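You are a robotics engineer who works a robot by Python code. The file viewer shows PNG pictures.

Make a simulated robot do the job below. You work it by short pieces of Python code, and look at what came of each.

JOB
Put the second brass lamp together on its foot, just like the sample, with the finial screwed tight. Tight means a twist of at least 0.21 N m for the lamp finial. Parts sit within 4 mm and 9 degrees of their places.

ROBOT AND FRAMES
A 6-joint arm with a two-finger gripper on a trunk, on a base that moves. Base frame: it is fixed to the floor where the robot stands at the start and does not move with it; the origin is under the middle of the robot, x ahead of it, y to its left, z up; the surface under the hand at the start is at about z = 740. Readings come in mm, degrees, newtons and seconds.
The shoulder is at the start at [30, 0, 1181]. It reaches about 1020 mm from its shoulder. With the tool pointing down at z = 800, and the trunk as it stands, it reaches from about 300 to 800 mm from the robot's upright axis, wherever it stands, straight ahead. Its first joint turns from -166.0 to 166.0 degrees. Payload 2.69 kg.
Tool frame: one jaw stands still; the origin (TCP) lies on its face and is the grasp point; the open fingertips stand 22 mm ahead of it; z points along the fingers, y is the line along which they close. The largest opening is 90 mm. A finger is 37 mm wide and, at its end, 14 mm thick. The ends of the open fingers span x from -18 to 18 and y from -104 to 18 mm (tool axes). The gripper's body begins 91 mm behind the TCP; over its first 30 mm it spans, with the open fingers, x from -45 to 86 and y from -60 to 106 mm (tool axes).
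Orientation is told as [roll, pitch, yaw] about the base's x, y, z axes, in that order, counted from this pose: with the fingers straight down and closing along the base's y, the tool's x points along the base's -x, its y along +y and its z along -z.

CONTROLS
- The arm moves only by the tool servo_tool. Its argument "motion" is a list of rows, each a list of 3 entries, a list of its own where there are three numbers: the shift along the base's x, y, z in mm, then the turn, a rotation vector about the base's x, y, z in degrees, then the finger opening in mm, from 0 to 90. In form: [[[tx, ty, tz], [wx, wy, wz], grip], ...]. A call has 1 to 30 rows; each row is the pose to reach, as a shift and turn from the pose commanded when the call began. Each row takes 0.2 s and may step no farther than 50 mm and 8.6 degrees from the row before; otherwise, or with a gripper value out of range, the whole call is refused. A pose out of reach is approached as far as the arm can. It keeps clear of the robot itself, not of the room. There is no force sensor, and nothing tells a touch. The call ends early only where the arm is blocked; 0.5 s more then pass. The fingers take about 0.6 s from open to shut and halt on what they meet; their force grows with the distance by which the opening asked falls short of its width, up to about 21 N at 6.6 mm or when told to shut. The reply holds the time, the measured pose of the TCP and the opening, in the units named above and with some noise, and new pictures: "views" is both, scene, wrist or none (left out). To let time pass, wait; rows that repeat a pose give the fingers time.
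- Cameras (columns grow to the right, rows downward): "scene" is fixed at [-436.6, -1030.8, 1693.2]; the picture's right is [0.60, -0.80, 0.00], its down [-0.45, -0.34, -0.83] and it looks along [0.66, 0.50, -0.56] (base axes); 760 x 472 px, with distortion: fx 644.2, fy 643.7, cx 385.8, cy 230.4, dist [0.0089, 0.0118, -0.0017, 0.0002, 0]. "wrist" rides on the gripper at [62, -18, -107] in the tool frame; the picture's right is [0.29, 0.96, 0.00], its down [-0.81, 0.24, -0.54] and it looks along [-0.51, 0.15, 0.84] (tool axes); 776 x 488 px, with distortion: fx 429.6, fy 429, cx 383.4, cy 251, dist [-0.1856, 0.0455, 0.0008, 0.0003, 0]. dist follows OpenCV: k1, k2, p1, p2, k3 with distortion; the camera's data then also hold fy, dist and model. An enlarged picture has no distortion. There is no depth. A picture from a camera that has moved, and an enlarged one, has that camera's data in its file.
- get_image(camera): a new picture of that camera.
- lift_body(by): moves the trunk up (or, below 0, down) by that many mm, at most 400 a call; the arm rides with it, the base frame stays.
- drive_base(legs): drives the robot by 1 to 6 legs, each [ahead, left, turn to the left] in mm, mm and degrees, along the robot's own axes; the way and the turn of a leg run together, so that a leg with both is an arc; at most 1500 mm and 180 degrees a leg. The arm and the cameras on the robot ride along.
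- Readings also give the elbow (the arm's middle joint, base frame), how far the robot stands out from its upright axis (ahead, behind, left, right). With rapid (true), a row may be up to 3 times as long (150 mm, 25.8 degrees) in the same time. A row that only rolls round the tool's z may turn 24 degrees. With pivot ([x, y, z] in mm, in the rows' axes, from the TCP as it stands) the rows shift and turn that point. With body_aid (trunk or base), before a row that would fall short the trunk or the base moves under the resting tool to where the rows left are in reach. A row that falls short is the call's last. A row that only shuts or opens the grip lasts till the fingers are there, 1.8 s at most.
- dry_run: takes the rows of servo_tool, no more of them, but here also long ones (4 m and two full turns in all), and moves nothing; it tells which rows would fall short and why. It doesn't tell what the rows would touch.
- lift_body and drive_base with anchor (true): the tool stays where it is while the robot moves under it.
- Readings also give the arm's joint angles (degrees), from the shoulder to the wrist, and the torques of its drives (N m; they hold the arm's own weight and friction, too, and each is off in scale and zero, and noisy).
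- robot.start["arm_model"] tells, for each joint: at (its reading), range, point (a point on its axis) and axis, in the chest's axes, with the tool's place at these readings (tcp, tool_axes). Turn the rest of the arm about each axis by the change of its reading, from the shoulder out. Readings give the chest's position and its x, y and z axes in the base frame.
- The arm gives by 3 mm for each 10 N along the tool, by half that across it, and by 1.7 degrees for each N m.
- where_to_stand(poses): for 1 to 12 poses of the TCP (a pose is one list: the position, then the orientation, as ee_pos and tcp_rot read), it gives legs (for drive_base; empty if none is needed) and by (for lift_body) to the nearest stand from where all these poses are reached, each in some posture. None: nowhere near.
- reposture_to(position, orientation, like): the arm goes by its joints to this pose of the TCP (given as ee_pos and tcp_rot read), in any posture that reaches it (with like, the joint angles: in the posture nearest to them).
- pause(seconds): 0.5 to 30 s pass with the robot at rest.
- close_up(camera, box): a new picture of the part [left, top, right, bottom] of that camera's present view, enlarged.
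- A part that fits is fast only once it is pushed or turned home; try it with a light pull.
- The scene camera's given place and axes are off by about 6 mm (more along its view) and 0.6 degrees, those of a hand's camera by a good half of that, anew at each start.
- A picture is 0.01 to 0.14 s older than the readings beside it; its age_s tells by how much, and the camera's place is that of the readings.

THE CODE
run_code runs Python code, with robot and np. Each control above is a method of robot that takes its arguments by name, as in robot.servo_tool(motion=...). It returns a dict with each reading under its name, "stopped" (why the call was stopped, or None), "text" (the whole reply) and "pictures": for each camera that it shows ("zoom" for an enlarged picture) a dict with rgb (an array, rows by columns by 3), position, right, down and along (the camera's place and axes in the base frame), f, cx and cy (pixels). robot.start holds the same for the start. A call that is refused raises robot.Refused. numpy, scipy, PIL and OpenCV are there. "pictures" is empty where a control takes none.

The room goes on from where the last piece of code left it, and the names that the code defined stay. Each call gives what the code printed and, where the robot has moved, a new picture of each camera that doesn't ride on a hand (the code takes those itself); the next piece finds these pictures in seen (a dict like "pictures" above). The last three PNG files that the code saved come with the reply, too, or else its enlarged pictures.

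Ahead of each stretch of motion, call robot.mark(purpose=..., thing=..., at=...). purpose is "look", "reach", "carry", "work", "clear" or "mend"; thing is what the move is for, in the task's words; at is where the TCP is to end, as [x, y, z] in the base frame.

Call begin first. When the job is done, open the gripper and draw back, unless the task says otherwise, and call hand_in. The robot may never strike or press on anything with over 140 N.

Request:
begin()

```text
The code runs in /workdir/runs/start0.
time_s: 0.0
ee_pos: [510.4, 100.7, 1053.2]
tcp_rot: [0.0, 0.2, 0.0]
gripper_width: 90.1
joint angles: [-11.8, 24.0, 0.0, 112.3, 0.0, 43.7, 11.8]
joint torques: [0.14, -20.08, 0.98, -7.18, -0.05, -0.17, 0.08]
elbow: [228.4, 40.7, 1535.4]
trunk travel left (down, up): [-250.0, 290.0]
robot x, y, heading: [0.0, -0.8, 0.1]
stands out: [568.0, 270.0, 270.0, 270.0]
chest position: [2.3, -0.8, 1180.9]
chest axes: [[1.0, 0.0, -0.0028], [0.0, 1.0, -0.0005], [0.0028, 0.0005, 1.0]]
at 0 s; pictures: scene
```

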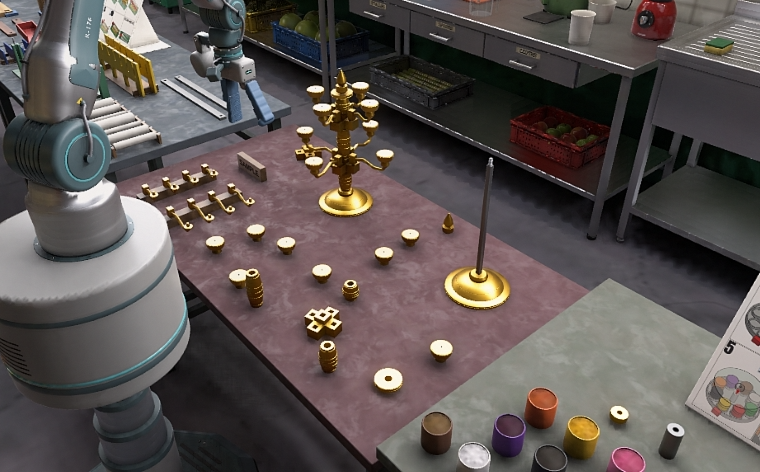

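```python
import json
s=robot.start
print({k:(v if k not in('pictures',) else list(v.keys())) for k,v in s.items()})
from PIL import Image
def save(p,name):
    Image.fromarray(p['rgb']).save(name)
r=robot.close_up(camera='scene',box=[270,55,430,225]); print(r['text']); z1=r['pictures']['zoom']; save(z1,'z1.png')
r=robot.close_up(camera='scene',box=[120,140,280,240]); z2=r['pictures']['zoom']; save(z2,'z2.png')
r=robot.get_image(camera='wrist'); w0=r['pictures']['wrist']; save(w0,'w0.png')
print({k:v for k,v in w0.items() if k!='rgb'})
print({k:v for k,v in z1.items() if k!='rgb'}, z1['rgb'].shape)
```

```text
{'stopped': None, 'text': 'time_s: 0.0\nee_pos: [510.4, 100.7, 1053.2]\ntcp_rot: [0.0, 0.2, 0.0]\ngripper_width: 90.1\njoint angles: [-11.8, 24.0, 0.0, 112.3, 0.0, 43.7, 11.8]\njoint torques: [0.14, -20.08, 0.98, -7.18, -0.05, -0.17, 0.08]\nelbow: [228.4, 40.7, 1535.4]\ntrunk travel left (down, up): [-250.0, 290.0]\nrobot x, y, heading: [0.0, -0.8, 0.1]\nstands out: [568.0, 270.0, 270.0, 270.0]\nchest position: [2.3, -0.8, 1180.9]\nchest axes: [[1.0, 0.0, -0.0028], [0.0, 1.0, -0.0005], [0.0028, 0.0005, 1.0]]', 'time_s': 0.0, 'ee_pos': [510.4, 100.7, 1053.2], 'tcp_rot': [0.0, 0.2, 0.0], 'gripper_width': 90.1, 'joint angles': [-11.8, 24.0, 0.0, 112.3, 0.0, 43.7, 11.8], 'joint torques': [0.14, -20.08, 0.98, -7.18, -0.05, -0.17, 0.08], 'elbow': [228.4, 40.7, 1535.4], 'trunk travel left (down, up)': [-250.0, 290.0], 'robot x, y, heading': [0.0, -0.8, 0.1], 'stands out': [568.0, 270.0, 270.0, 270.0], 'chest position': [2.3, -0.8, 1180.9], 'chest axes': [[1.0, 0.0, -0.0028], [0.0, 1.0, -0.0005], [0.0028, 0.0005, 1.0]], 'pictures': ['scene', 'wrist'], 'arm_model': {'at': [-11.76, 23.95, 0.0, 112.27, -0.04, 43.68, 11.78], 'range': [[-164.0, 164.0], [-84.0, 118.0], [0.0, 0.0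], [2.0, 147.0], [-164.0, 164.0], [-115.0, 115.0], [-172.0, 172.0]], 'point': [[27.2, -0.5, -172.4], [26.7, -0.6, 0.7], [74.8, 9.5, 112.1], [222.3, 40.2, 355.9], [331.6, 62.9, 297.1], [504.5, 98.9, 113.8], [504.8, 99.0, 43.8]], 'axis': [[0.0028, 0.0005, -1.0], [-0.2039, 0.979, -0.0001], [0.0, 0.0, 0.0], [-0.2039, 0.979, -0.0001], [0.6793, 0.1414, -0.7201], [-0.2043, 0.9789, -0.0006], [0.0045, 0.0004, -1.0]], 'slides': [False, False, False, False, False, False, False], 'tcp': [505.6, 99.0, -124.2], 'tool_axes': [[-1.0, -0.0001, -0.0045], [-0.0001, 1.0, 0.0004], [0.0045, 0.0004, -1.0]]}}
2.78 times; it has an f, cx and cy of its own
{'position': array([ 449.6,   81.5, 1160.1]), 'right': array([-2.885e-01,  9.575e-01, -2.000e-04]), 'down': array([0.8094, 0.244 , 0.5342]), 'along': array([ 0.5116,  0.1539, -0.8454]), 'f': 429.6, 'cx': 383.4, 'cy': 251.0, 'fy': 429.0, 'dist': array([-0.1856,  0.0455,  0.0008,  0.0003,  0.    ]), 'model': 'radial', 'age_s': 0.05}
{'position': array([ -436.6, -1030.8,  1693.2]), 'right': array([ 0.6003, -0.7998,  0.    ]), 'down': array([-0.4474, -0.3357, -0.8289]), 'along': array([ 0.663 ,  0.4976, -0.5593]), 'f': 1793.1, 'cx': 479.5, 'cy': 487.4, 'age_s': 0.074} (473, 760, 3)
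at 0 s; pictures: z1.png, z2.png, w0.png
```

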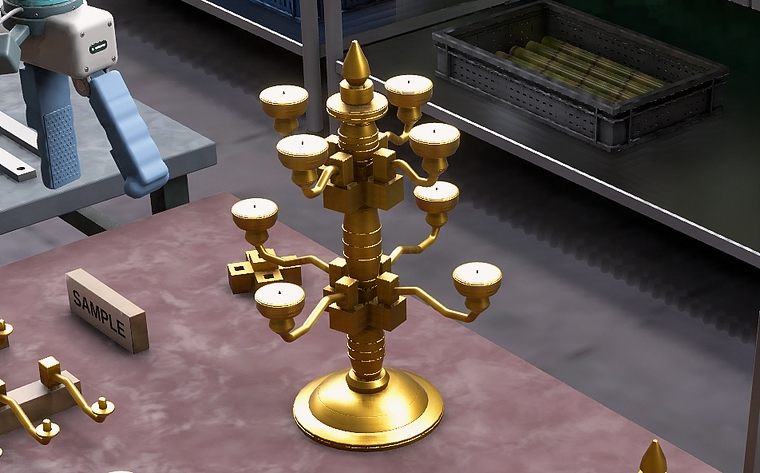

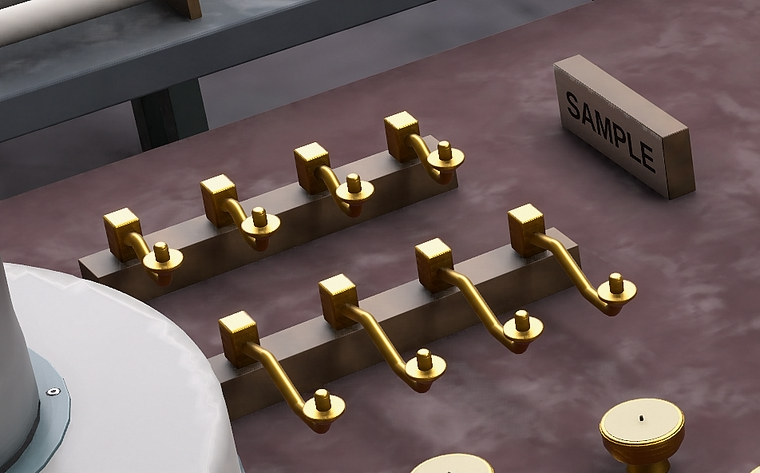

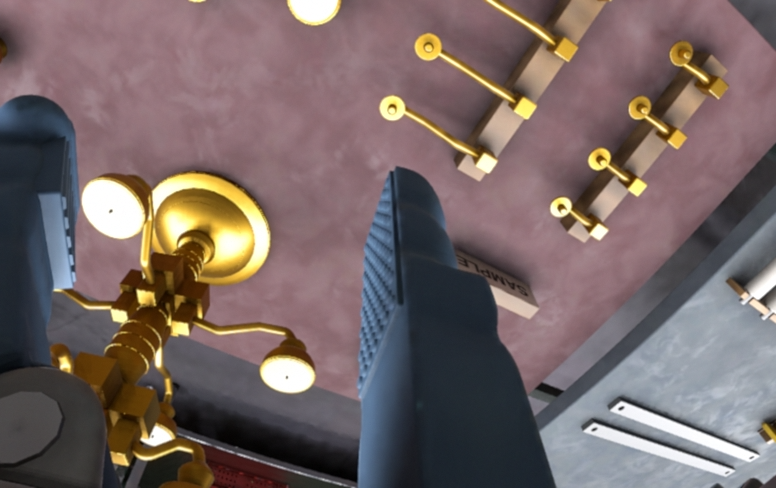

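```python
Z={}
def zoom(name,box,cam='scene'):
    r=robot.close_up(camera=cam,box=box); p=r['pictures']['zoom']; Z[name]=p; save(p,name+'.png'); return p
zoom('s_top',[285,60,405,135]);zoom('s_mid',[285,110,405,185]);zoom('s_bot',[285,150,405,225])
```

```text
at 0 s; pictures: s_top.png, s_mid.png, s_bot.png
```

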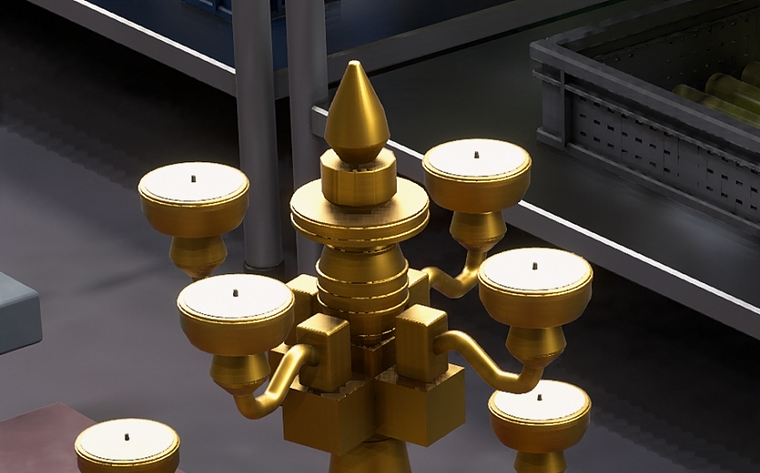

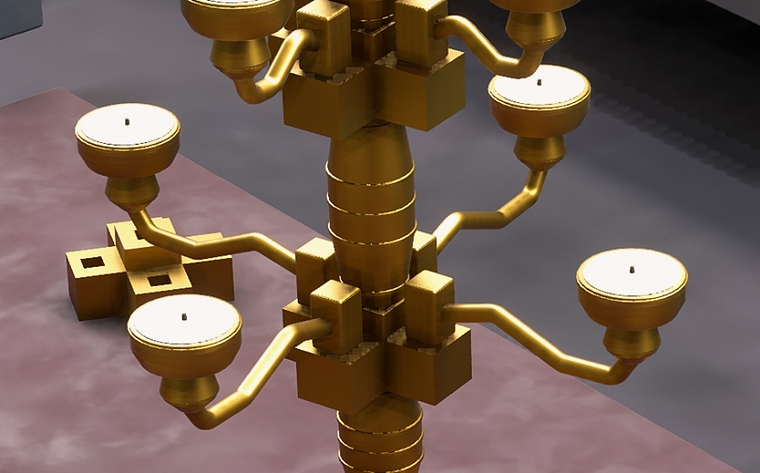

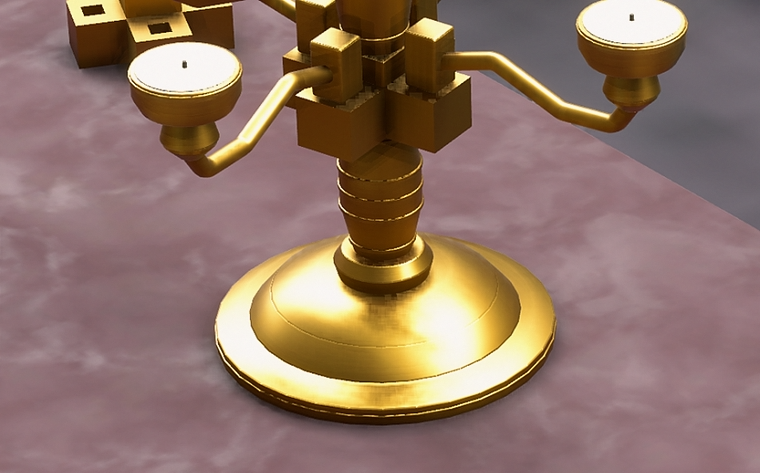

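```python
zoom('p1',[195,215,325,315]);zoom('p2',[280,255,410,345]);zoom('p3',[300,320,470,410])
```

```text
at 0 s; pictures: p1.png, p2.png, p3.png
```

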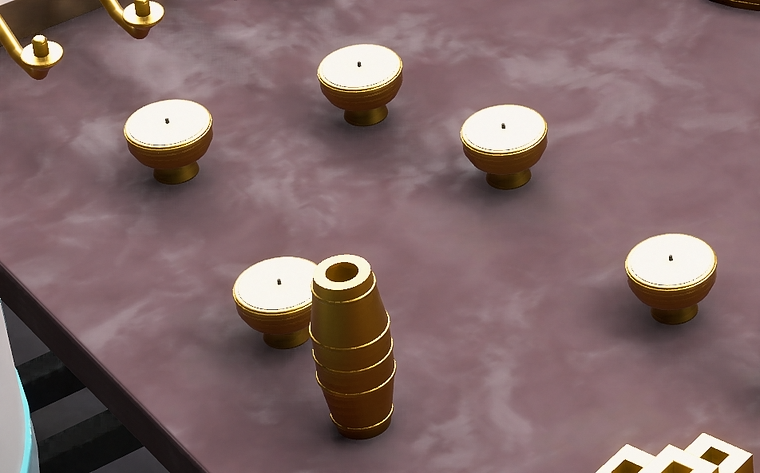

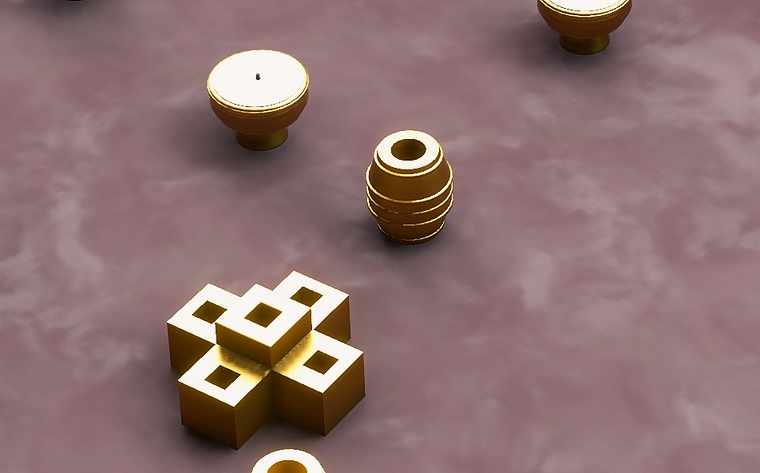

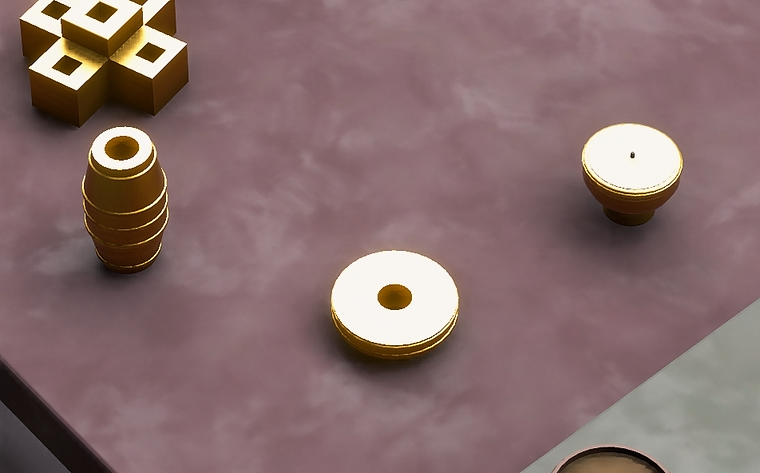

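```python
zoom('p4',[365,195,485,275]);zoom('p5',[420,145,560,235]);zoom('p6',[420,235,540,315])
```

```text
at 0 s; pictures: p4.png, p5.png, p6.png
```

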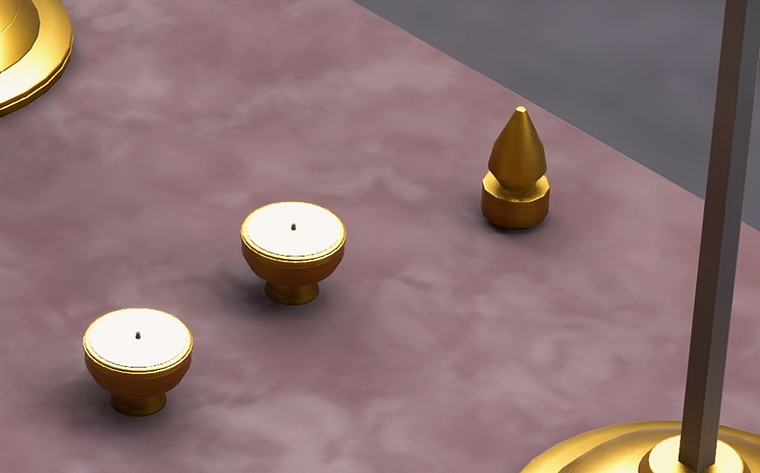

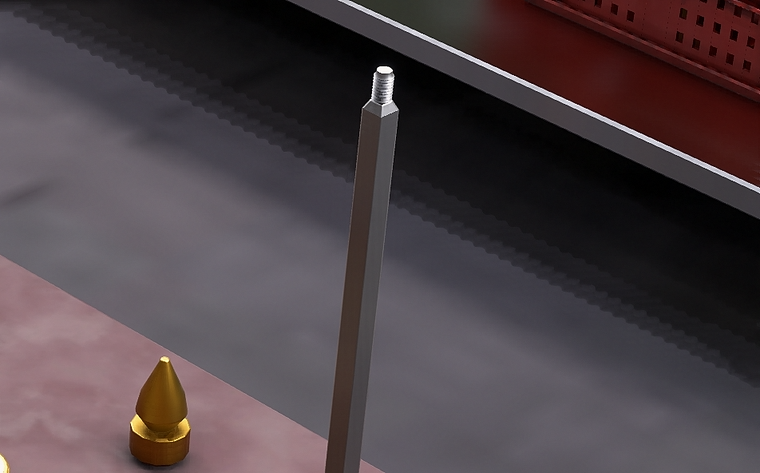

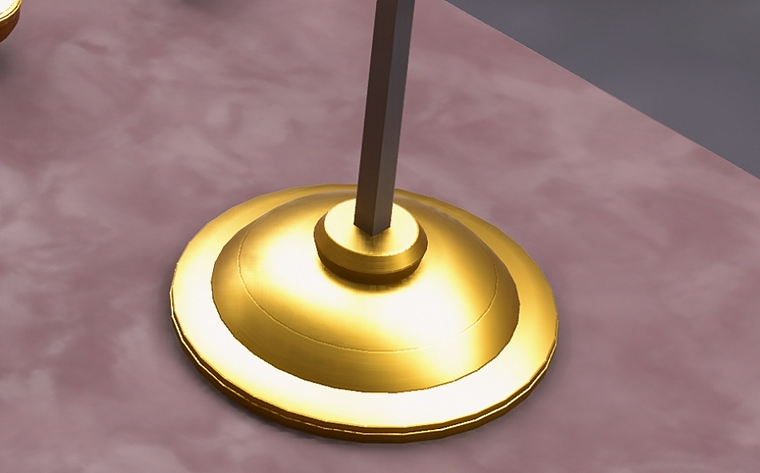

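```python
zoom('g1',[170,20,310,135]);zoom('p7',[275,130,335,175]);zoom('w1',[0,130,380,488],'wrist')
```

```text
at 0 s; pictures: g1.png, p7.png, w1.png
```

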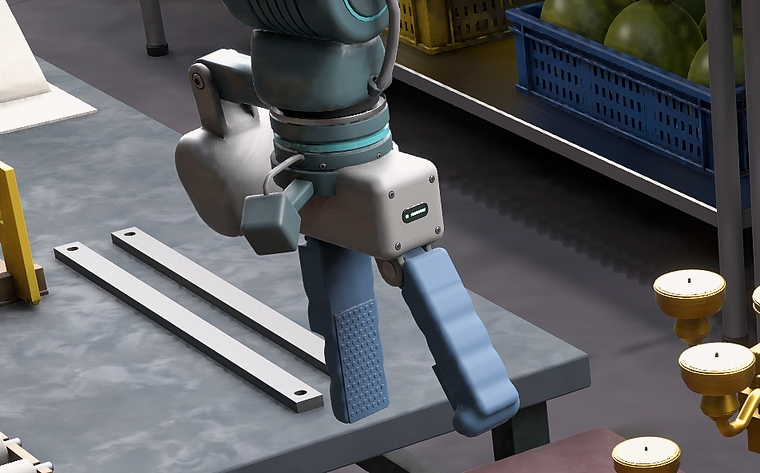

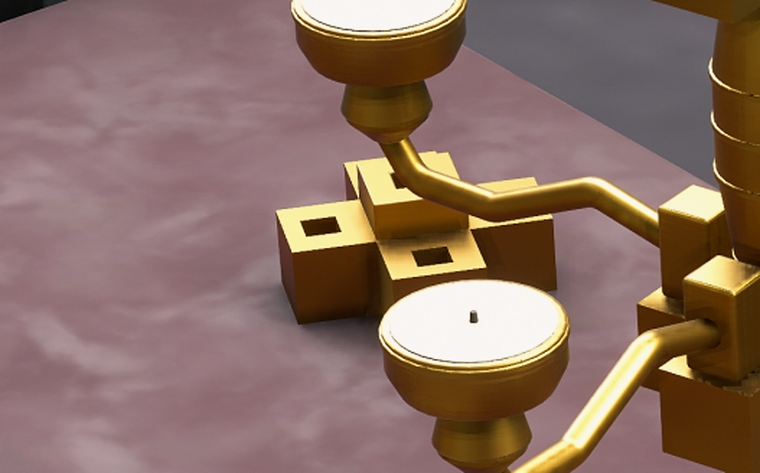

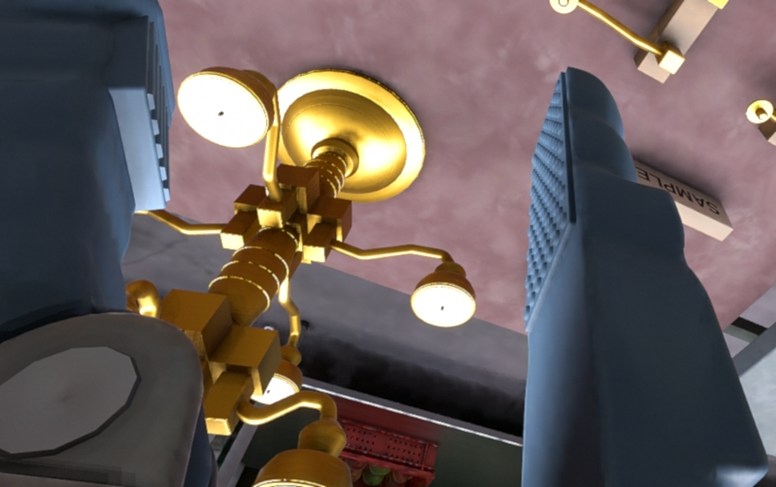

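```python
import cv2
from scipy.spatial.transform import Rotation as Rot
from scipy.optimize import least_squares
np.set_printoptions(precision=1,suppress=True,linewidth=150)
def camR(p):
    R=np.array([p['right'],p['down'],p['along']],float).T
    U,_,V=np.linalg.svd(R); return U@V
def Kof(p): return np.array([[p['f'],0,p['cx']],[0,p.get('fy',p['f']),p['cy']],[0,0,1.]])
def distof(p): return np.array(p['dist'],float) if p.get('dist') is not None else np.zeros(5)
def nrm(p,uv):
    uv=np.array(uv,float).reshape(-1,1,2)
    return cv2.undistortPointsIter(uv,Kof(p),distof(p),None,None,(3,50,1e-9)).reshape(-1,2)
def ray(p,uv):
    n=nrm(p,uv)[0]; d=camR(p)@np.array([n[0],n[1],1.]); return np.array(p['position'],float),d/np.linalg.norm(d)
def proj(p,X):
    X=np.array(X,float).reshape(-1,3); Xc=(X-np.array(p['position']))@camR(p)
    o=cv2.projectPoints(Xc,np.zeros(3),np.zeros(3),Kof(p),distof(p))[0].reshape(-1,2); return o
def onz(p,uv,z):
    o,d=ray(p,uv); return o+d*(z-o[2])/d[2]
def tri(*obs):
    A=np.zeros((3,3));b=np.zeros(3);rs=[ray(p,uv) for p,uv in obs]
    for o,d in rs:
        M=np.eye(3)-np.outer(d,d);A+=M;b+=M@o
    X=np.linalg.solve(A,b); return X,[float(np.linalg.norm(np.cross(X-o,d))) for o,d in rs]
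def onvert(p,uv,xy):
    o,d=ray(p,uv); t=((np.array(xy[:2])-o[:2])@d[:2])/(d[:2]@d[:2]); return o+d*t
Z['z1']=z1;Z['z2']=z2
print('arm pegs',tri((z2,(616,276)),(w0,(391,109))),tri((z2,(522,313)),(w0,(427,45))))
print('arm heads',tri((z2,(525,213)),(w0,(487,163))),tri((z2,(433,247)),(w0,(526,109))),tri((z2,(337,283)),(w0,(567,50))))
print('short heads',tri((z2,(401,120)),(w0,(599,232))),tri((z2,(312,151)),(w0,(638,187))),tri((z2,(217,183)),(w0,(677,140))),tri((z2,(121,217)),(w0,(718,88))))
print('sample cups',tri((Z['s_mid'],(184,318)),(w0,(111,211))),tri((Z['s_mid'],(127,123)),(w0,(287,377))))
print('sample foot',onz(Z['s_bot'],(385,330),745))
print('foot',onz(Z['p6'],(364,312),745))
for n,p,uv in [('long','p1',(361,420)),('short','p2',(411,225)),('med','p3',(128,255)),('disc','p3',(395,315)),('hub1','p2',(268,385)),('hub2','p7',(420,285)),('finial','p4',(515,212)),('c','p1',(176,172)),('c','p1',(366,115)),('c','p1',(508,177)),('c','p1',(286,335)),('c','p1',(674,311)),('c','p4',(292,291)),('c','p4',(138,400)),('c','p3',(629,211))]:
    print(n,onz(Z[p],uv,740))
```

```text
arm pegs (array([517.7, 117.2, 818. ]), [11.144071153981857, 11.144071153981765]) (array([462.4, 130.4, 814.4]), [12.490571069985368, 12.490571069985352])
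arm heads (array([537.1, 210.9, 815.6]), [12.731458400353748, 12.731458400353729]) (array([484.3, 228.1, 809.1]), [13.94544807807188, 13.945448078071905]) (array([428.7, 244.1, 803.7]), [14.610311510840138, 14.61031151084013])
short heads (array([567.6, 351.6, 813.8]), [15.410564543003439, 15.410564543003606]) (array([516. , 373.5, 804.7]), [15.648900946156044, 15.648900946156015]) (array([461.6, 394.3, 797.3]), [16.768189606222933, 16.768189606222702]) (array([403.5, 409.7, 793.8]), [16.471105319629732, 16.47110531962987])
sample cups (array([591.9, -40.3, 949.2]), [4.218001308906968, 4.218001308907229]) (array([690.7,  83.7, 958. ]), [1.0056570166680519, 1.0056570166683658])
sample foot [732.4 -12.9 745. ]
foot [ 623.8 -500.7  745. ]
long [ 278.8 -126.8  740. ]
short [ 424.1 -284.9  740. ]
med [ 226.1 -390.1  740. ]
disc [ 269.4 -507.2  740. ]
hub1 [ 310.  -302.7  740. ]
hub2 [879.4 262.9 740. ]
finial [ 789.8 -315.4  740. ]
c [361.3 101.1 740. ]
c [459.6  58.9 740. ]
c [464.5 -44.1 740. ]
c [301.6 -49.6 740. ]
c [ 431.7 -191.2  740. ]
c [ 679.7 -270.8  740. ]
c [ 576.6 -264.7  740. ]
c [ 383.8 -555.   740. ]
at 0 s; pictures: none, as the robot has not moved
```

```python
from PIL import ImageDraw
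R0=np.diag([-1.,1,-1])
def Rtool(rpy): return Rot.from_euler('xyz',rpy,degrees=True).as_matrix()@R0
def overlay(p,pts,name,lines=(),scale=1,col=(0,255,0),crop=None):
    im=Image.fromarray(p['rgb'])
    ox,oy=0,0
    if crop is not None: im=im.crop(crop); ox,oy=crop[0],crop[1]
    if scale!=1: im=im.resize((int(im.width*scale),int(im.height*scale)),Image.BICUBIC)
    d=ImageDraw.Draw(im)
    f=lambda q:((q[0]-ox+.5)*scale-.5,(q[1]-oy+.5)*scale-.5)
    if len(pts):
        for q in proj(p,pts):
            x,y=f(q); d.line([x-3,y,x+3,y],fill=(255,0,0)); d.line([x,y-3,x,y+3],fill=(255,0,0))
    for L in lines:
        d.line([f(q) for q in proj(p,L)],fill=col)
    im.save(name)
P=np.array(s['ee_pos']);Rt=Rtool(s['tcp_rot'])
T=lambda L:P+np.array(L,float)@Rt.T
Ls=[T([[-18,0,22],[18,0,22],[18,14,22],[-18,14,22],[-18,0,22]]),T([[-18,0,22],[-18,0,-91]]),T([[18,0,22],[18,0,-91]]),T([[-18,-90,22],[18,-90,22],[18,-104,22],[-18,-104,22],[-18,-90,22]])]
overlay(Z['g1'],T([[0,0,0],[62,-18,-107]]),'o1.png',Ls)
overlay(w0,T([[0,0,0],[0,-90,0]]),'o2.png',[T([[-18,0,22],[18,0,22],[18,14,22],[-18,14,22],[-18,0,22]]),T([[-18,0,22],[-18,0,-41]]),T([[18,0,22],[18,0,-41]]),Ls[3]])
```

```text
at 0 s; pictures: o1.png, o2.png
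```

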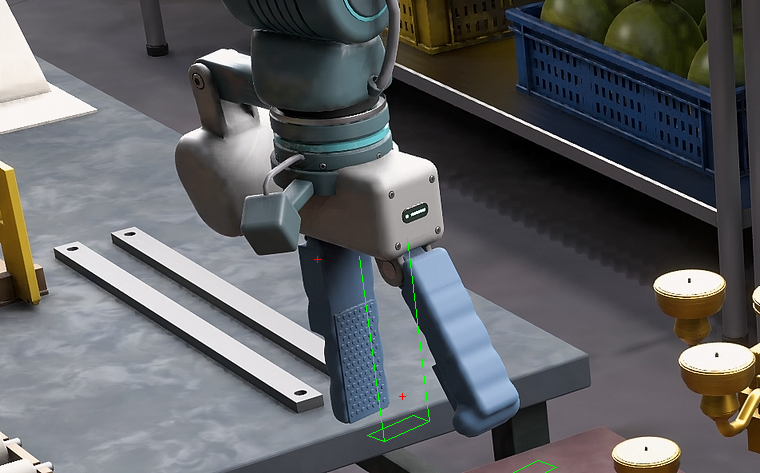

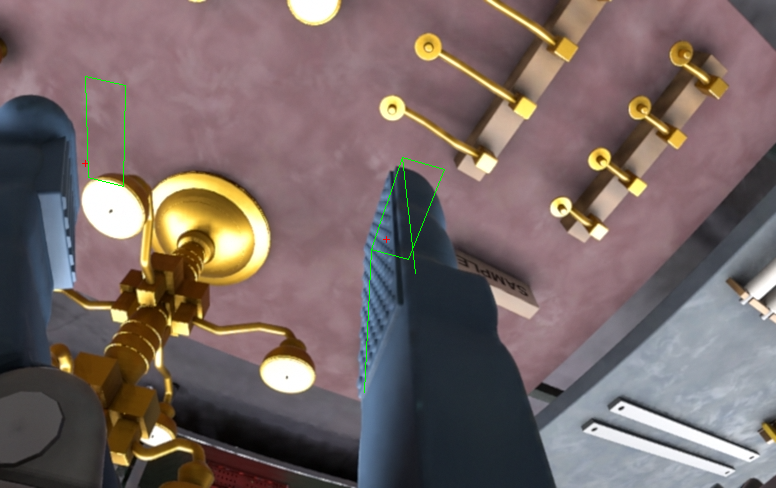

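```python
zoom('wa',[370,0,620,190],'wrist');zoom('wb',[530,30,776,260],'wrist');zoom('wc',[440,230,776,488],'wrist')
```

```text
at 0 s; pictures: wa.png, wb.png, wc.png
```

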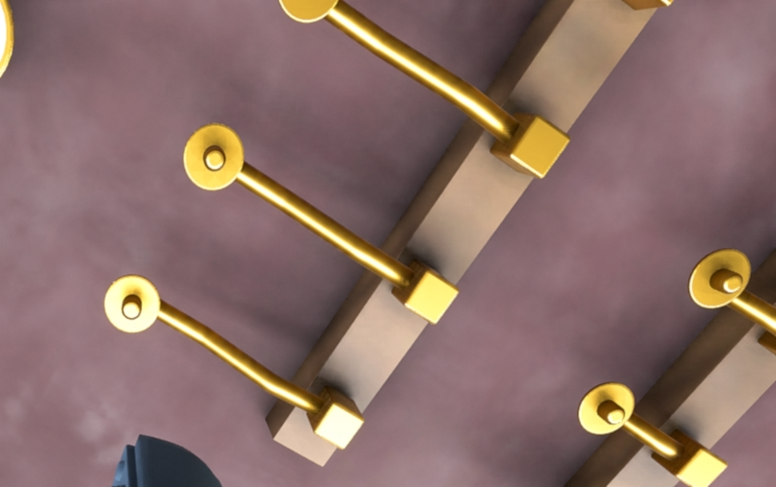

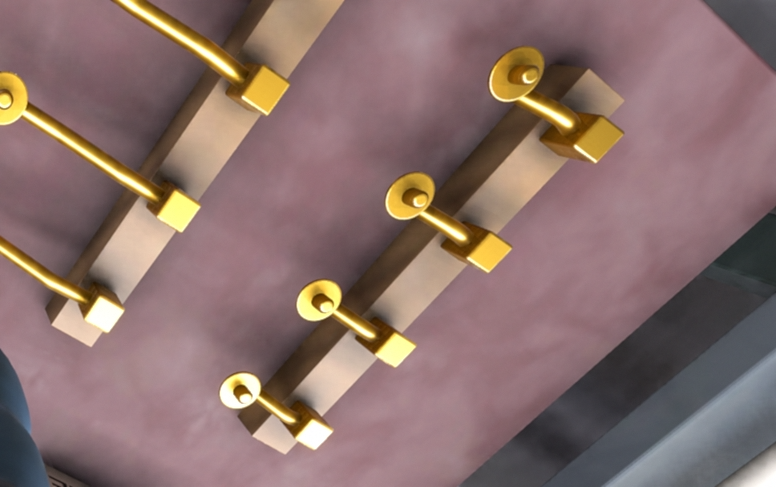

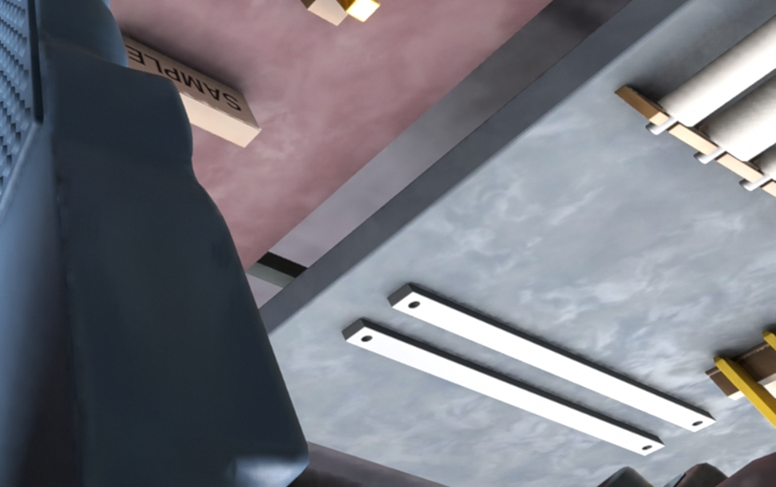

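```python
zoom('sa',[150,175,270,240]);zoom('sb',[125,150,235,215]);zoom('sc',[215,110,335,190])
```

```text
at 0 s; pictures: sa.png, sb.png, sc.png
```

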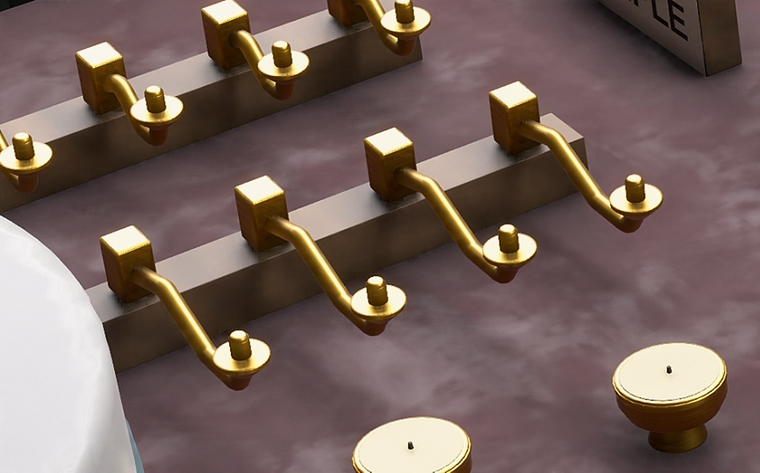

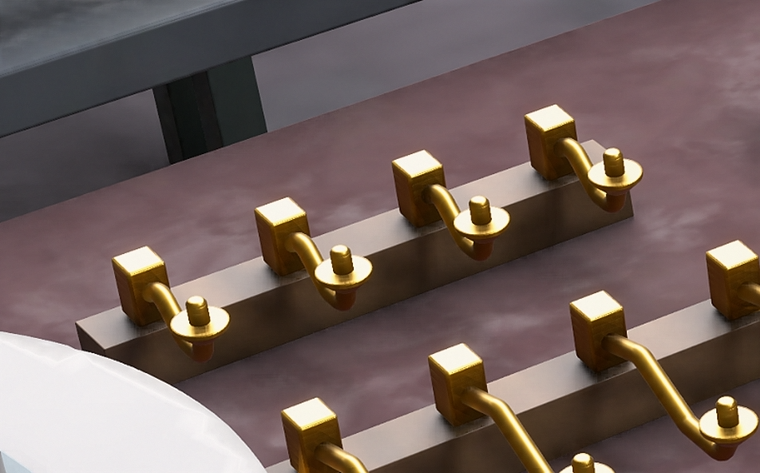

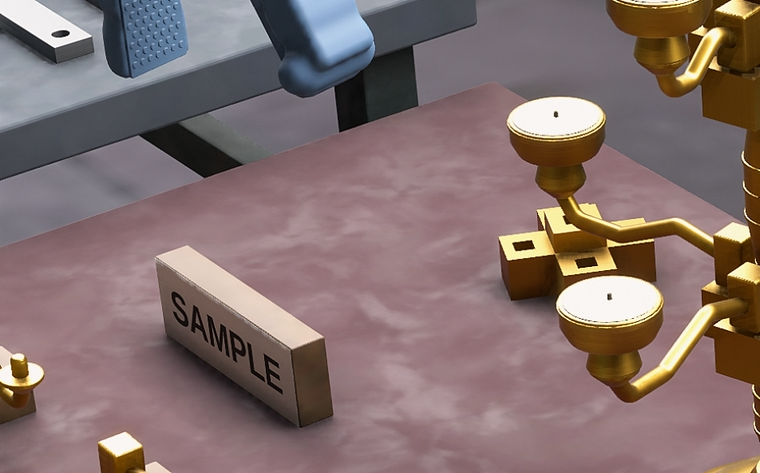

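```python
# picture registry: each picture knows its camera and the tool pose at which it was taken
cur={'pos':np.array(s['ee_pos'],float),'rpy':np.array(s['tcp_rot'],float)}
def tag(p,cam):
    p['cam']=cam;p['P']=cur['pos'].copy();p['Rt']=Rtool(cur['rpy']);p['pos0']=np.array(p['position'],float);p['R0']=camR(p);return p
Z['w0']=w0
for k,p in Z.items(): tag(p,'wrist' if k[0]=='w' else 'scene')
def zoom(name,box,cam='scene',show=True):
    r=robot.close_up(camera=cam,box=[int(round(b)) for b in box]); p=r['pictures']['zoom']; Z[name]=tag(p,cam)
    if show: save(p,name+'.png')
    return p
CAL={'scene':np.zeros(6),'wrist':np.zeros(6)}
def campose(p,cal=None):
    c=(cal or CAL)[p['cam']]
    return p['pos0']+p['R0']@c[:3], p['R0']@Rot.from_rotvec(np.radians(c[3:])).as_matrix()
def ray(p,uv):
    n=nrm(p,uv)[0]; o,R=campose(p); d=R@np.array([n[0],n[1],1.]); return o,d/np.linalg.norm(d)
def proj(p,X):
    o,R=campose(p);Xc=(np.array(X,float).reshape(-1,3)-o)@R
    return cv2.projectPoints(Xc,np.zeros(3),np.zeros(3),Kof(p),distof(p))[0].reshape(-1,2)
OBS=[]  # (landmark, picture, uv, sigma px)
def ob(pic,sig=1.5,**kw):
    for k,v in kw.items(): OBS.append((k,pic,v,sig))
ob('wa',L4h=(339,425),L3h=(431,297),L2h=(540,147),L4p=(131,307),L3p=(214,158))
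ob('wb',S4h=(314,433),S3h=(395,350),S2h=(490,252),S1h=(599,139),S4p=(243,395),S3p=(325,305),S2p=(420,199),S1p=(529,73))
ob('sa',L4h=(514,94),L3h=(389,141),L2h=(259,189),L1h=(125,239),L4p=(634,179),L3p=(508,229),L2p=(375,281),L1p=(238,335))
ob('sb',S4h=(550,116),S3h=(417,163),S2h=(280,211),S1h=(138,260),S4p=(612,153),S3p=(478,200),S2p=(340,250),S1p=(196,301))
ob('wc',sg1=(261,129),sg2=(246,147),stA0=(413,304),stA1=(697,423),stB1=(646,447))
ob('sc',sg1=(155,257),sg2=(187,245))
ob('g1',stA0=(301,393),stA1=(72,248),stB1=(129,234))
ob('w1',sc1=(221,114),sc2=(442,308));ob('s_mid',sc1=(184,317),sc2=(127,122))
ob('w1',3,T_padA=(573,222),T_padB=(527,322),T_tipA=(565,74));ob('g1',3,T_padA=(337,315),T_padB=(373,299),T_tipA=(352,420),T_tipB=(388,406))
# sign bottom corner, rack bottom corners lie on the table
ob('sc',tb1=(300,427),tb1u=(292,349));
PRI={'T_padA':([17,0,-25],[2,.7,20]),'T_padB':([-17,0,-25],[2,.7,20]),'T_tipA':([17,0,21],[2,.7,2]),'T_tipB':([-17,0,21],[2,.7,2]),'tb1':([0,0,740],[1e4,1e4,4])}
SAMEZ=[['L1h','L2h','L3h','L4h','S1h','S2h','S3h','S4h'],['L1p','L2p','L3p','L4p'],['S1p','S2p','S3p','S4p'],['sg1','sg2','tb1u'],['stA0','stA1','stB1'],['sc1','sc2'],['T_padA','T_padB']]
SAMEXY=[['tb1','tb1u']]
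LM={}
def BA(verbose=True):
    names=sorted({o[0] for o in OBS}); idx={n:i for i,n in enumerate(names)}
    for n in names:
        if n not in LM:
            o=[x for x in OBS if x[0]==n]
            if n in PRI and n.startswith('T_'): LM[n]=np.array(PRI[n][0],float)
            elif n.startswith('T_'): LM[n]=np.zeros(3)
            elif len({tuple(np.round(Z[x[1]]['pos0'])) for x in o})>1: LM[n]=tri(*[(Z[x[1]],x[2]) for x in o])[0]
            else: LM[n]=onz(Z[o[0][1]],o[0][2],780)
    nn=np.array([nrm(Z[o[1]],o[2])[0] for o in OBS])
    # one small pose error for each arm pose
    keys=sorted({tuple(Z[o[1]]['P']) for o in OBS if Z[o[1]]['cam']=='wrist' or o[0].startswith('T_')}); kid={k:i for i,k in enumerate(keys)}
    nk=len(keys)
    def res(x):
        cal={'scene':x[:6],'wrist':x[6:12]};E=x[12:12+6*nk].reshape(-1,6);X=x[12+6*nk:].reshape(-1,3);r=[]
        ER=Rot.from_rotvec(np.radians(E[:,3:])).as_matrix();cp={}
        for (n,pic,uv,sg),m in zip(OBS,nn):
            p=Z[pic]
            if pic not in cp: cp[pic]=campose(p,cal)
            o,R=cp[pic];Y=X[idx[n]]
            if n.startswith('T_'):
                if p['cam']=='scene': k=kid[tuple(p['P'])];Y=p['P']+E[k,:3]+ER[k]@(p['Rt']@Y)
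                else: Y=p['P']+p['Rt']@Y
            elif p['cam']=='wrist':
                k=kid[tuple(p['P'])];Y=p['P']+ER[k].T@(Y-p['P']-E[k,:3])
            c=(Y-o)@R;r+=list((c[:2]/c[2]-m)*p['f']/sg)
        r+=list(x[:6]/[5,5,9,.6,.6,.6])+list(x[6:12]/[2.5,2.5,3,.35,.35,.35])+list((E/[.3,.3,.3,.08,.08,.08]).ravel())
        for n,(m,sg) in PRI.items():
            if n in idx: r+=list((X[idx[n]]-m)/np.array(sg))
        for g in SAMEZ:
            z=np.array([X[idx[n],2] for n in g if n in idx]);r+=list((z-z.mean())/.25)
        for g in SAMEXY:
            z=np.array([X[idx[n],:2] for n in g if n in idx]);r+=list(((z-z.mean(0))/.25).ravel())
        return np.array(r)
    x0=np.concatenate([CAL['scene'],CAL['wrist'],np.zeros(6*nk)]+[LM[n] for n in names])
    so=least_squares(res,x0,loss='soft_l1',f_scale=2.,x_scale='jac')
    x=so.x;CAL['scene']=x[:6];CAL['wrist']=x[6:12]
    for n in names: LM[n]=x[12+6*nk:].reshape(-1,3)[idx[n]]
    C=np.linalg.pinv(so.jac.T@so.jac);sd=np.sqrt(np.diag(C))
    rr=so.fun[:2*len(OBS)].reshape(-1,2)
    if verbose:
        print('scene',np.round(x[:6],2).tolist(),np.round(sd[:6],2).tolist());print('wrist',np.round(x[6:12],2).tolist(),np.round(sd[6:12],2).tolist());print('rms',np.sqrt((rr**2).mean()))
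        for o,e in zip(OBS,rr):
            if np.abs(e).max()>2: print('  bad',o[:3],e*o[3])
    return {n:sd[12+6*nk:].reshape(-1,3)[idx[n]] for n in names}
sd=BA()
for n in LM: print(n,LM[n],sd[n])
```

```text
scene [2.29, -2.22, 2.16, -0.45, 0.65, 0.13] [4.61, 4.08, 8.11, 0.15, 0.17, 0.23]
wrist [1.23, -1.61, -2.59, -0.28, 0.33, 0.32] [0.71, 1.39, 2.02, 0.21, 0.2, 0.24]
rms 0.2867870562097109
L1h [378.  255.7 791.1] [2.  2.2 2.3]
L1p [355.7 157.  795.2] [2.  2.3 2.2]
L2h [436.3 242.3 791.1] [1.8 1.6 2.3]
L2p [414.  143.9 795.2] [2.  2.  2.2]
L3h [494.8 228.9 791.1] [1.9 1.5 2.3]
L3p [472.8 130.6 795.1] [1.8 1.4 2.2]
L4h [553.3 215.9 791.1] [2.  1.5 2.3]
L4p [530.9 117.6 795.2] [1.9 1.3 2.2]
S1h [409.8 401.3 791. ] [2.  2.5 2.3]
S1p [397.5 346.2 797.7] [2.  2.2 2.3]
S2h [468.2 388.2 791. ] [2.1 2.4 2.3]
S2p [456.2 333.7 797.6] [2.  2.1 2.4]
S3h [527.1 375.2 791. ] [2.1 2.2 2.3]
S3p [514.6 320.6 797.7] [2.  2.  2.4]
S4h [585.5 362.  791.1] [2.3 2.2 2.3]
S4p [572.4 306.7 797.7] [2.2 1.9 2.4]
T_padA [ 13.9   0.1 -43.4] [1.4 0.6 1.9]
T_padB [-14.4  -0.3 -43.4] [1.7 0.6 1.9]
T_tipA [14.8  0.  20.7] [1.5 0.6 1.6]
T_tipB [-15.9   0.   22. ] [1.7 0.7 1.7]
sc1 [606.5 -51.2 931.7] [1.9 1.5 2. ]
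sc2 [723.8  85.5 931.7] [2.4 1.5 2. ]
sg1 [701.7 354.  782.9] [2.9 2.6 2.5]
sg2 [720.8 351.1 782.9] [3.  2.6 2.5]
stA0 [824.5 556.4 806.3] [6.8 7.7 5.5]
stA1 [911.8 953.4 806.3] [ 8.7 12.6  5.6]
stB1 [964.5 940.1 806.3] [ 9.2 12.4  5.6]
tb1 [674.9 228.7 738.9] [3.  2.7 2.7]
tb1u [674.9 228.7 782.9] [3.  2.7 2.5]
at 0 s; pictures: none, as the robot has not moved
```

```python
def circ(c,r,n=48):
    a=np.linspace(0,2*np.pi,n+1);return np.array(c,float)+np.c_[r*np.cos(a),r*np.sin(a),0*a]
def mmpx(p,X):
    o,R=campose(p);return float((np.array(X)-o)@R[:,2])/p['f']
TZ=739.5
# sample axis: lower cups
pm=Z['s_mid']
cups=[onz(pm,uv,931.7) for uv in [(184,317),(127,122),(632,269),(540,82)]]
print(np.array(cups)); ax=(cups[0]+cups[3]+cups[1]+cups[2])/4; print('axis',ax,[np.linalg.norm(c-ax) for c in cups],[np.degrees(np.arctan2(*(c-ax)[1::-1])) for c in cups])
pt=Z['s_top']
for n,p,uv in [('finial tip',pt,(355,63)),('nut top',pt,(358,162)),('nut bottom',pt,(359,191)),('disc top',pt,(360,205)),('upper cups',pt,(360,221)),('foot top',Z['s_bot'],(382,252)),('foot rim',Z['s_bot'],(385,324))]:
    X=onvert(p,uv,ax);print(n,X,mmpx(p,X))
print('foot',onz(Z['p6'],(364,306),TZ+6))
F=onz(Z['p6'],(364,306),TZ+6)
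for n,p,uv in [('foot top',Z['p6'],(372,226)),('rod top',Z['p5'],(385,70)),('stud base',Z['p5'],(382,100)),('square top',Z['p5'],(380,110))]:
    X=onvert(p,uv,F);print(n,X,mmpx(p,X))
for n,p,uvb,uvt in [('long','p1',(361,420),(342,271)),('short','p2',(411,225),(407,150)),('med','p3',(128,254),(122,148)),('disc','p3',(395,313),(395,297)),('finial','p4',(515,211),(521,109)),('cup','p4',(292,290),(293,229))]:
    B=onz(Z[p],uvb,TZ);Tp=onvert(Z[p],uvt,B);print(n,B,Tp,mmpx(Z[p],Tp))
zoom('h1',[295,300,350,345]);zoom('r1',[470,150,510,180]);zoom('f1',[428,205,468,240])
```

```text
[[ 606.   -51.4  931.7]
 [ 723.4   85.2  931.7]
 [ 744.2 -168.7  931.7]
 [ 861.6  -32.4  931.7]]
axis [733.8 -41.8 931.7] [np.float64(128.19460033301397), np.float64(127.4208214889821), np.float64(127.29833902794569), np.float64(128.12443400042298)] [np.float64(-175.71000679772376), np.float64(94.6693062684655), np.float64(-85.2987202459738), np.float64(4.2350024702087525)]
finial tip [ 733.7  -41.7 1123.2] 0.3887680125957298
nut top [ 733.6  -41.5 1082.7] 0.3943933097059202
nut bottom [ 733.5  -41.5 1070.6] 0.3960729560929231
disc top [ 733.7  -41.7 1064.8] 0.3968926986962586
upper cups [ 733.5  -41.5 1058. ] 0.39782539132545003
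foot top [733.7 -41.6 781.3] 0.4372984190881726
foot rim [733.8 -41.8 744.2] 0.4424684595841587
foot [ 624.2 -522.4  745.5]
foot top [ 624.1 -522.1  785.2] 0.3854042294351841
rod top [ 623.8 -521.6 1079.8] 0.3844729936334342
stud base [ 623.9 -521.7 1066.7] 0.386654850123148
square top [ 623.7 -521.4 1062.3] 0.38741096896845906
long [ 282.1 -150.7  739.5] [ 283.  -151.4  829.2] 0.45845033652239575
short [ 425.1 -308.3  739.5] [ 424.8 -307.8  781.3] 0.42594753819473813
med [ 229.2 -409.   739.5] [ 229.5 -409.3  804.7] 0.4327998243497307
disc [ 272.1 -525.   739.5] [ 272.  -525.   749.5] 0.4339772106753931
finial [ 786.8 -342.6  739.5] [ 786.5 -342.2  793.4] 0.4356434129456684
cup [ 678.1 -297.3  739.5] [ 677.9 -297.   771.4] 0.42565803219930254
at 0 s; pictures: h1.png, r1.png, f1.png
```

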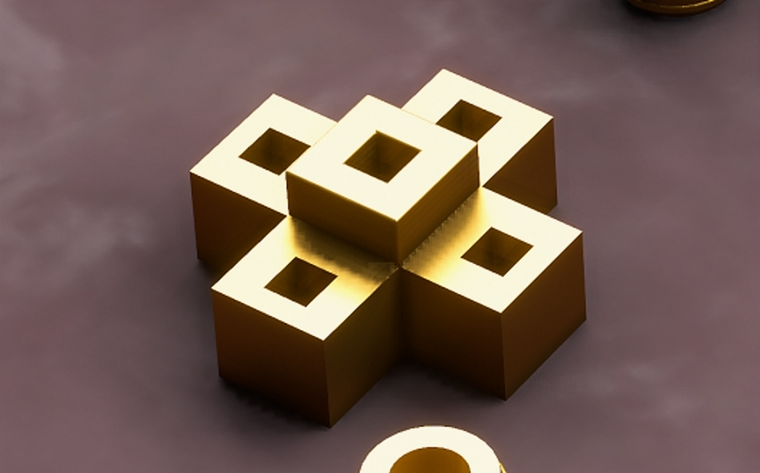

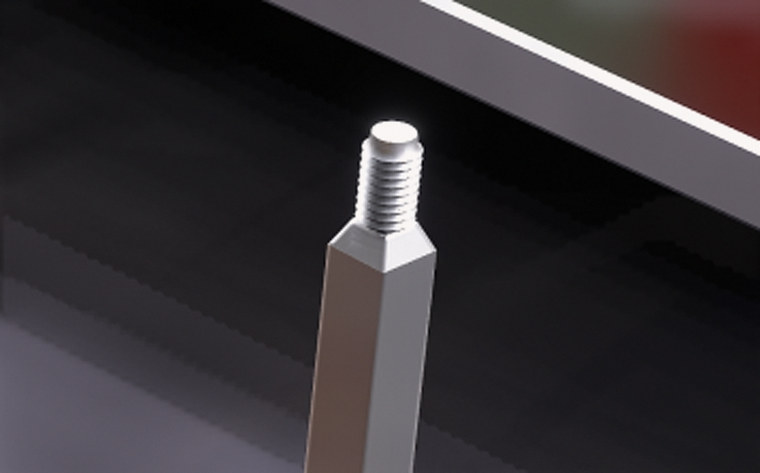

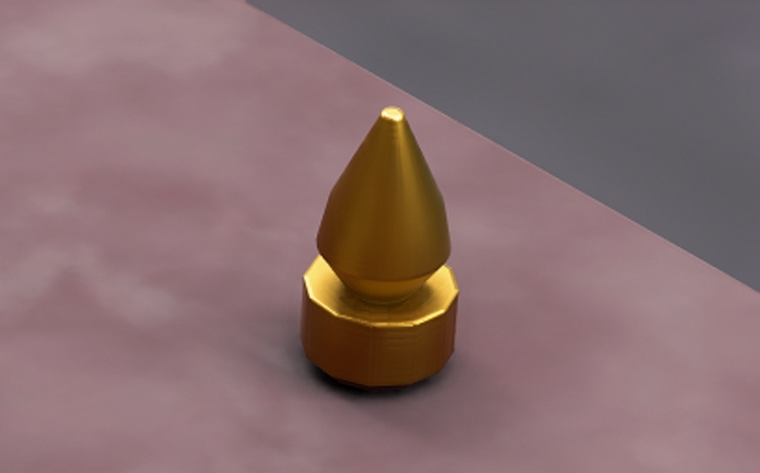

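```python
h=Z['h1']
B=[onz(h,uv,TZ) for uv in [(220,378),(330,428),(506,400),(586,320)]]
Tt=[onvert(h,uv,b) for uv,b in zip([(212,290),(324,340),(502,312),(583,231)],B)]
print(np.array(B));print(np.array(Tt))
zh=np.mean([t[2] for t in Tt])
outer=np.array([onz(h,uv,zh) for uv in [(212,290),(324,340),(502,312),(583,231),(554,117),(443,68),(273,94),(190,172)]])
c=outer.mean(0);print('centre',c,zh);print(outer-c)
e=(outer[0]+outer[1]-outer[4]-outer[5])/2;print(np.linalg.norm(e),np.degrees(np.arctan2(e[1],e[0])),np.linalg.norm(outer[0]-outer[1]))
e=(outer[2]+outer[3]-outer[6]-outer[7])/2;print(np.linalg.norm(e),np.degrees(np.arctan2(e[1],e[0])),np.linalg.norm(outer[2]-outer[3]))
top=onvert(h,(383,157),c);print('top',top)
for n,z,uvs in [('boss',top[2],[(287,172),(397,220),(478,141),(367,95)]),('bore',top[2],[(344,163),(388,183),(422,150),(377,130)]),('sock',zh,[(264,287),(306,306),(338,274),(296,256)]),('sock2',zh,[(460,257),(502,276),(534,245),(492,226)])]:
    q=np.array([onz(h,uv,z) for uv in uvs]);print(n,q.mean(0)-c,np.linalg.norm(q-np.roll(q,1,0),axis=1))
r1=Z['r1']
X=onvert(r1,(382,248),F);print(X,mmpx(r1,X))
q=np.array([onz(r1,uv,X[2]) for uv in [(328,245),(384,272),(436,251)]]);print(q,np.linalg.norm(q[1]-q[0]),np.linalg.norm(q[2]-q[1]),np.degrees(np.arctan2(*(q[1]-q[0])[1::-1])),np.degrees(np.arctan2(*(q[2]-q[1])[1::-1])))
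print(onvert(r1,(394,131),F),onvert(r1,(392,148),F),onvert(r1,(386,222),F))
zoom('h2',[285,135,325,170]);zoom('rb',[465,255,495,285]);zoom('sh1',[322,145,368,180])
```

```text
[[ 273.9 -311.8  739.5]
 [ 276.3 -339.   739.5]
 [ 303.3 -362.1  739.5]
 [ 330.7 -360.2  739.5]]
[[ 273.8 -311.7  763.5]
 [ 276.4 -339.1  763.4]
 [ 303.4 -362.2  763.4]
 [ 330.9 -360.4  763.8]]
centre [ 314.1 -322.4  763.5] 763.5273819274867
[[-40.3  10.7   0. ]
 [-37.8 -16.7  -0. ]
 [-10.7 -39.8   0. ]
 [ 17.  -37.7   0. ]
 [ 40.  -11.1   0. ]
 [ 38.   17.1   0. ]
 [ 10.9  40.    0. ]
 [-17.   37.7  -0. ]]
78.26270020445344 -175.5733855581355 27.505566469615278
77.86589428688322 -85.43287986769963 27.845891189027164
top [ 314.2 -322.5  775.5]
boss [ 0.1  0.1 11.9] [27.2 27.1 27.6 27.3]
bore [ 0.2  0.1 11.9] [11.5 11.  11.6 11.3]
sock [-27.7  -1.8   0. ] [10.6 10.4 10.8 10.3]
sock2 [  2.2 -27.6   0. ] [10.8 10.4 10.8 10.4]
[ 623.8 -521.5 1062.7] 0.13100074481070773
[[ 620.3 -515.4 1062.7]
 [ 618.2 -524.8 1062.7]
 [ 627.3 -527.5 1062.7]] 9.648295315408193 9.501125197799025 -102.36655911692725 -16.618786859643027
[ 623.7 -521.4 1079.9] [ 623.7 -521.4 1077.4] [ 623.9 -521.6 1066.6]
at 0 s; pictures: h2.png, rb.png, sh1.png
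```

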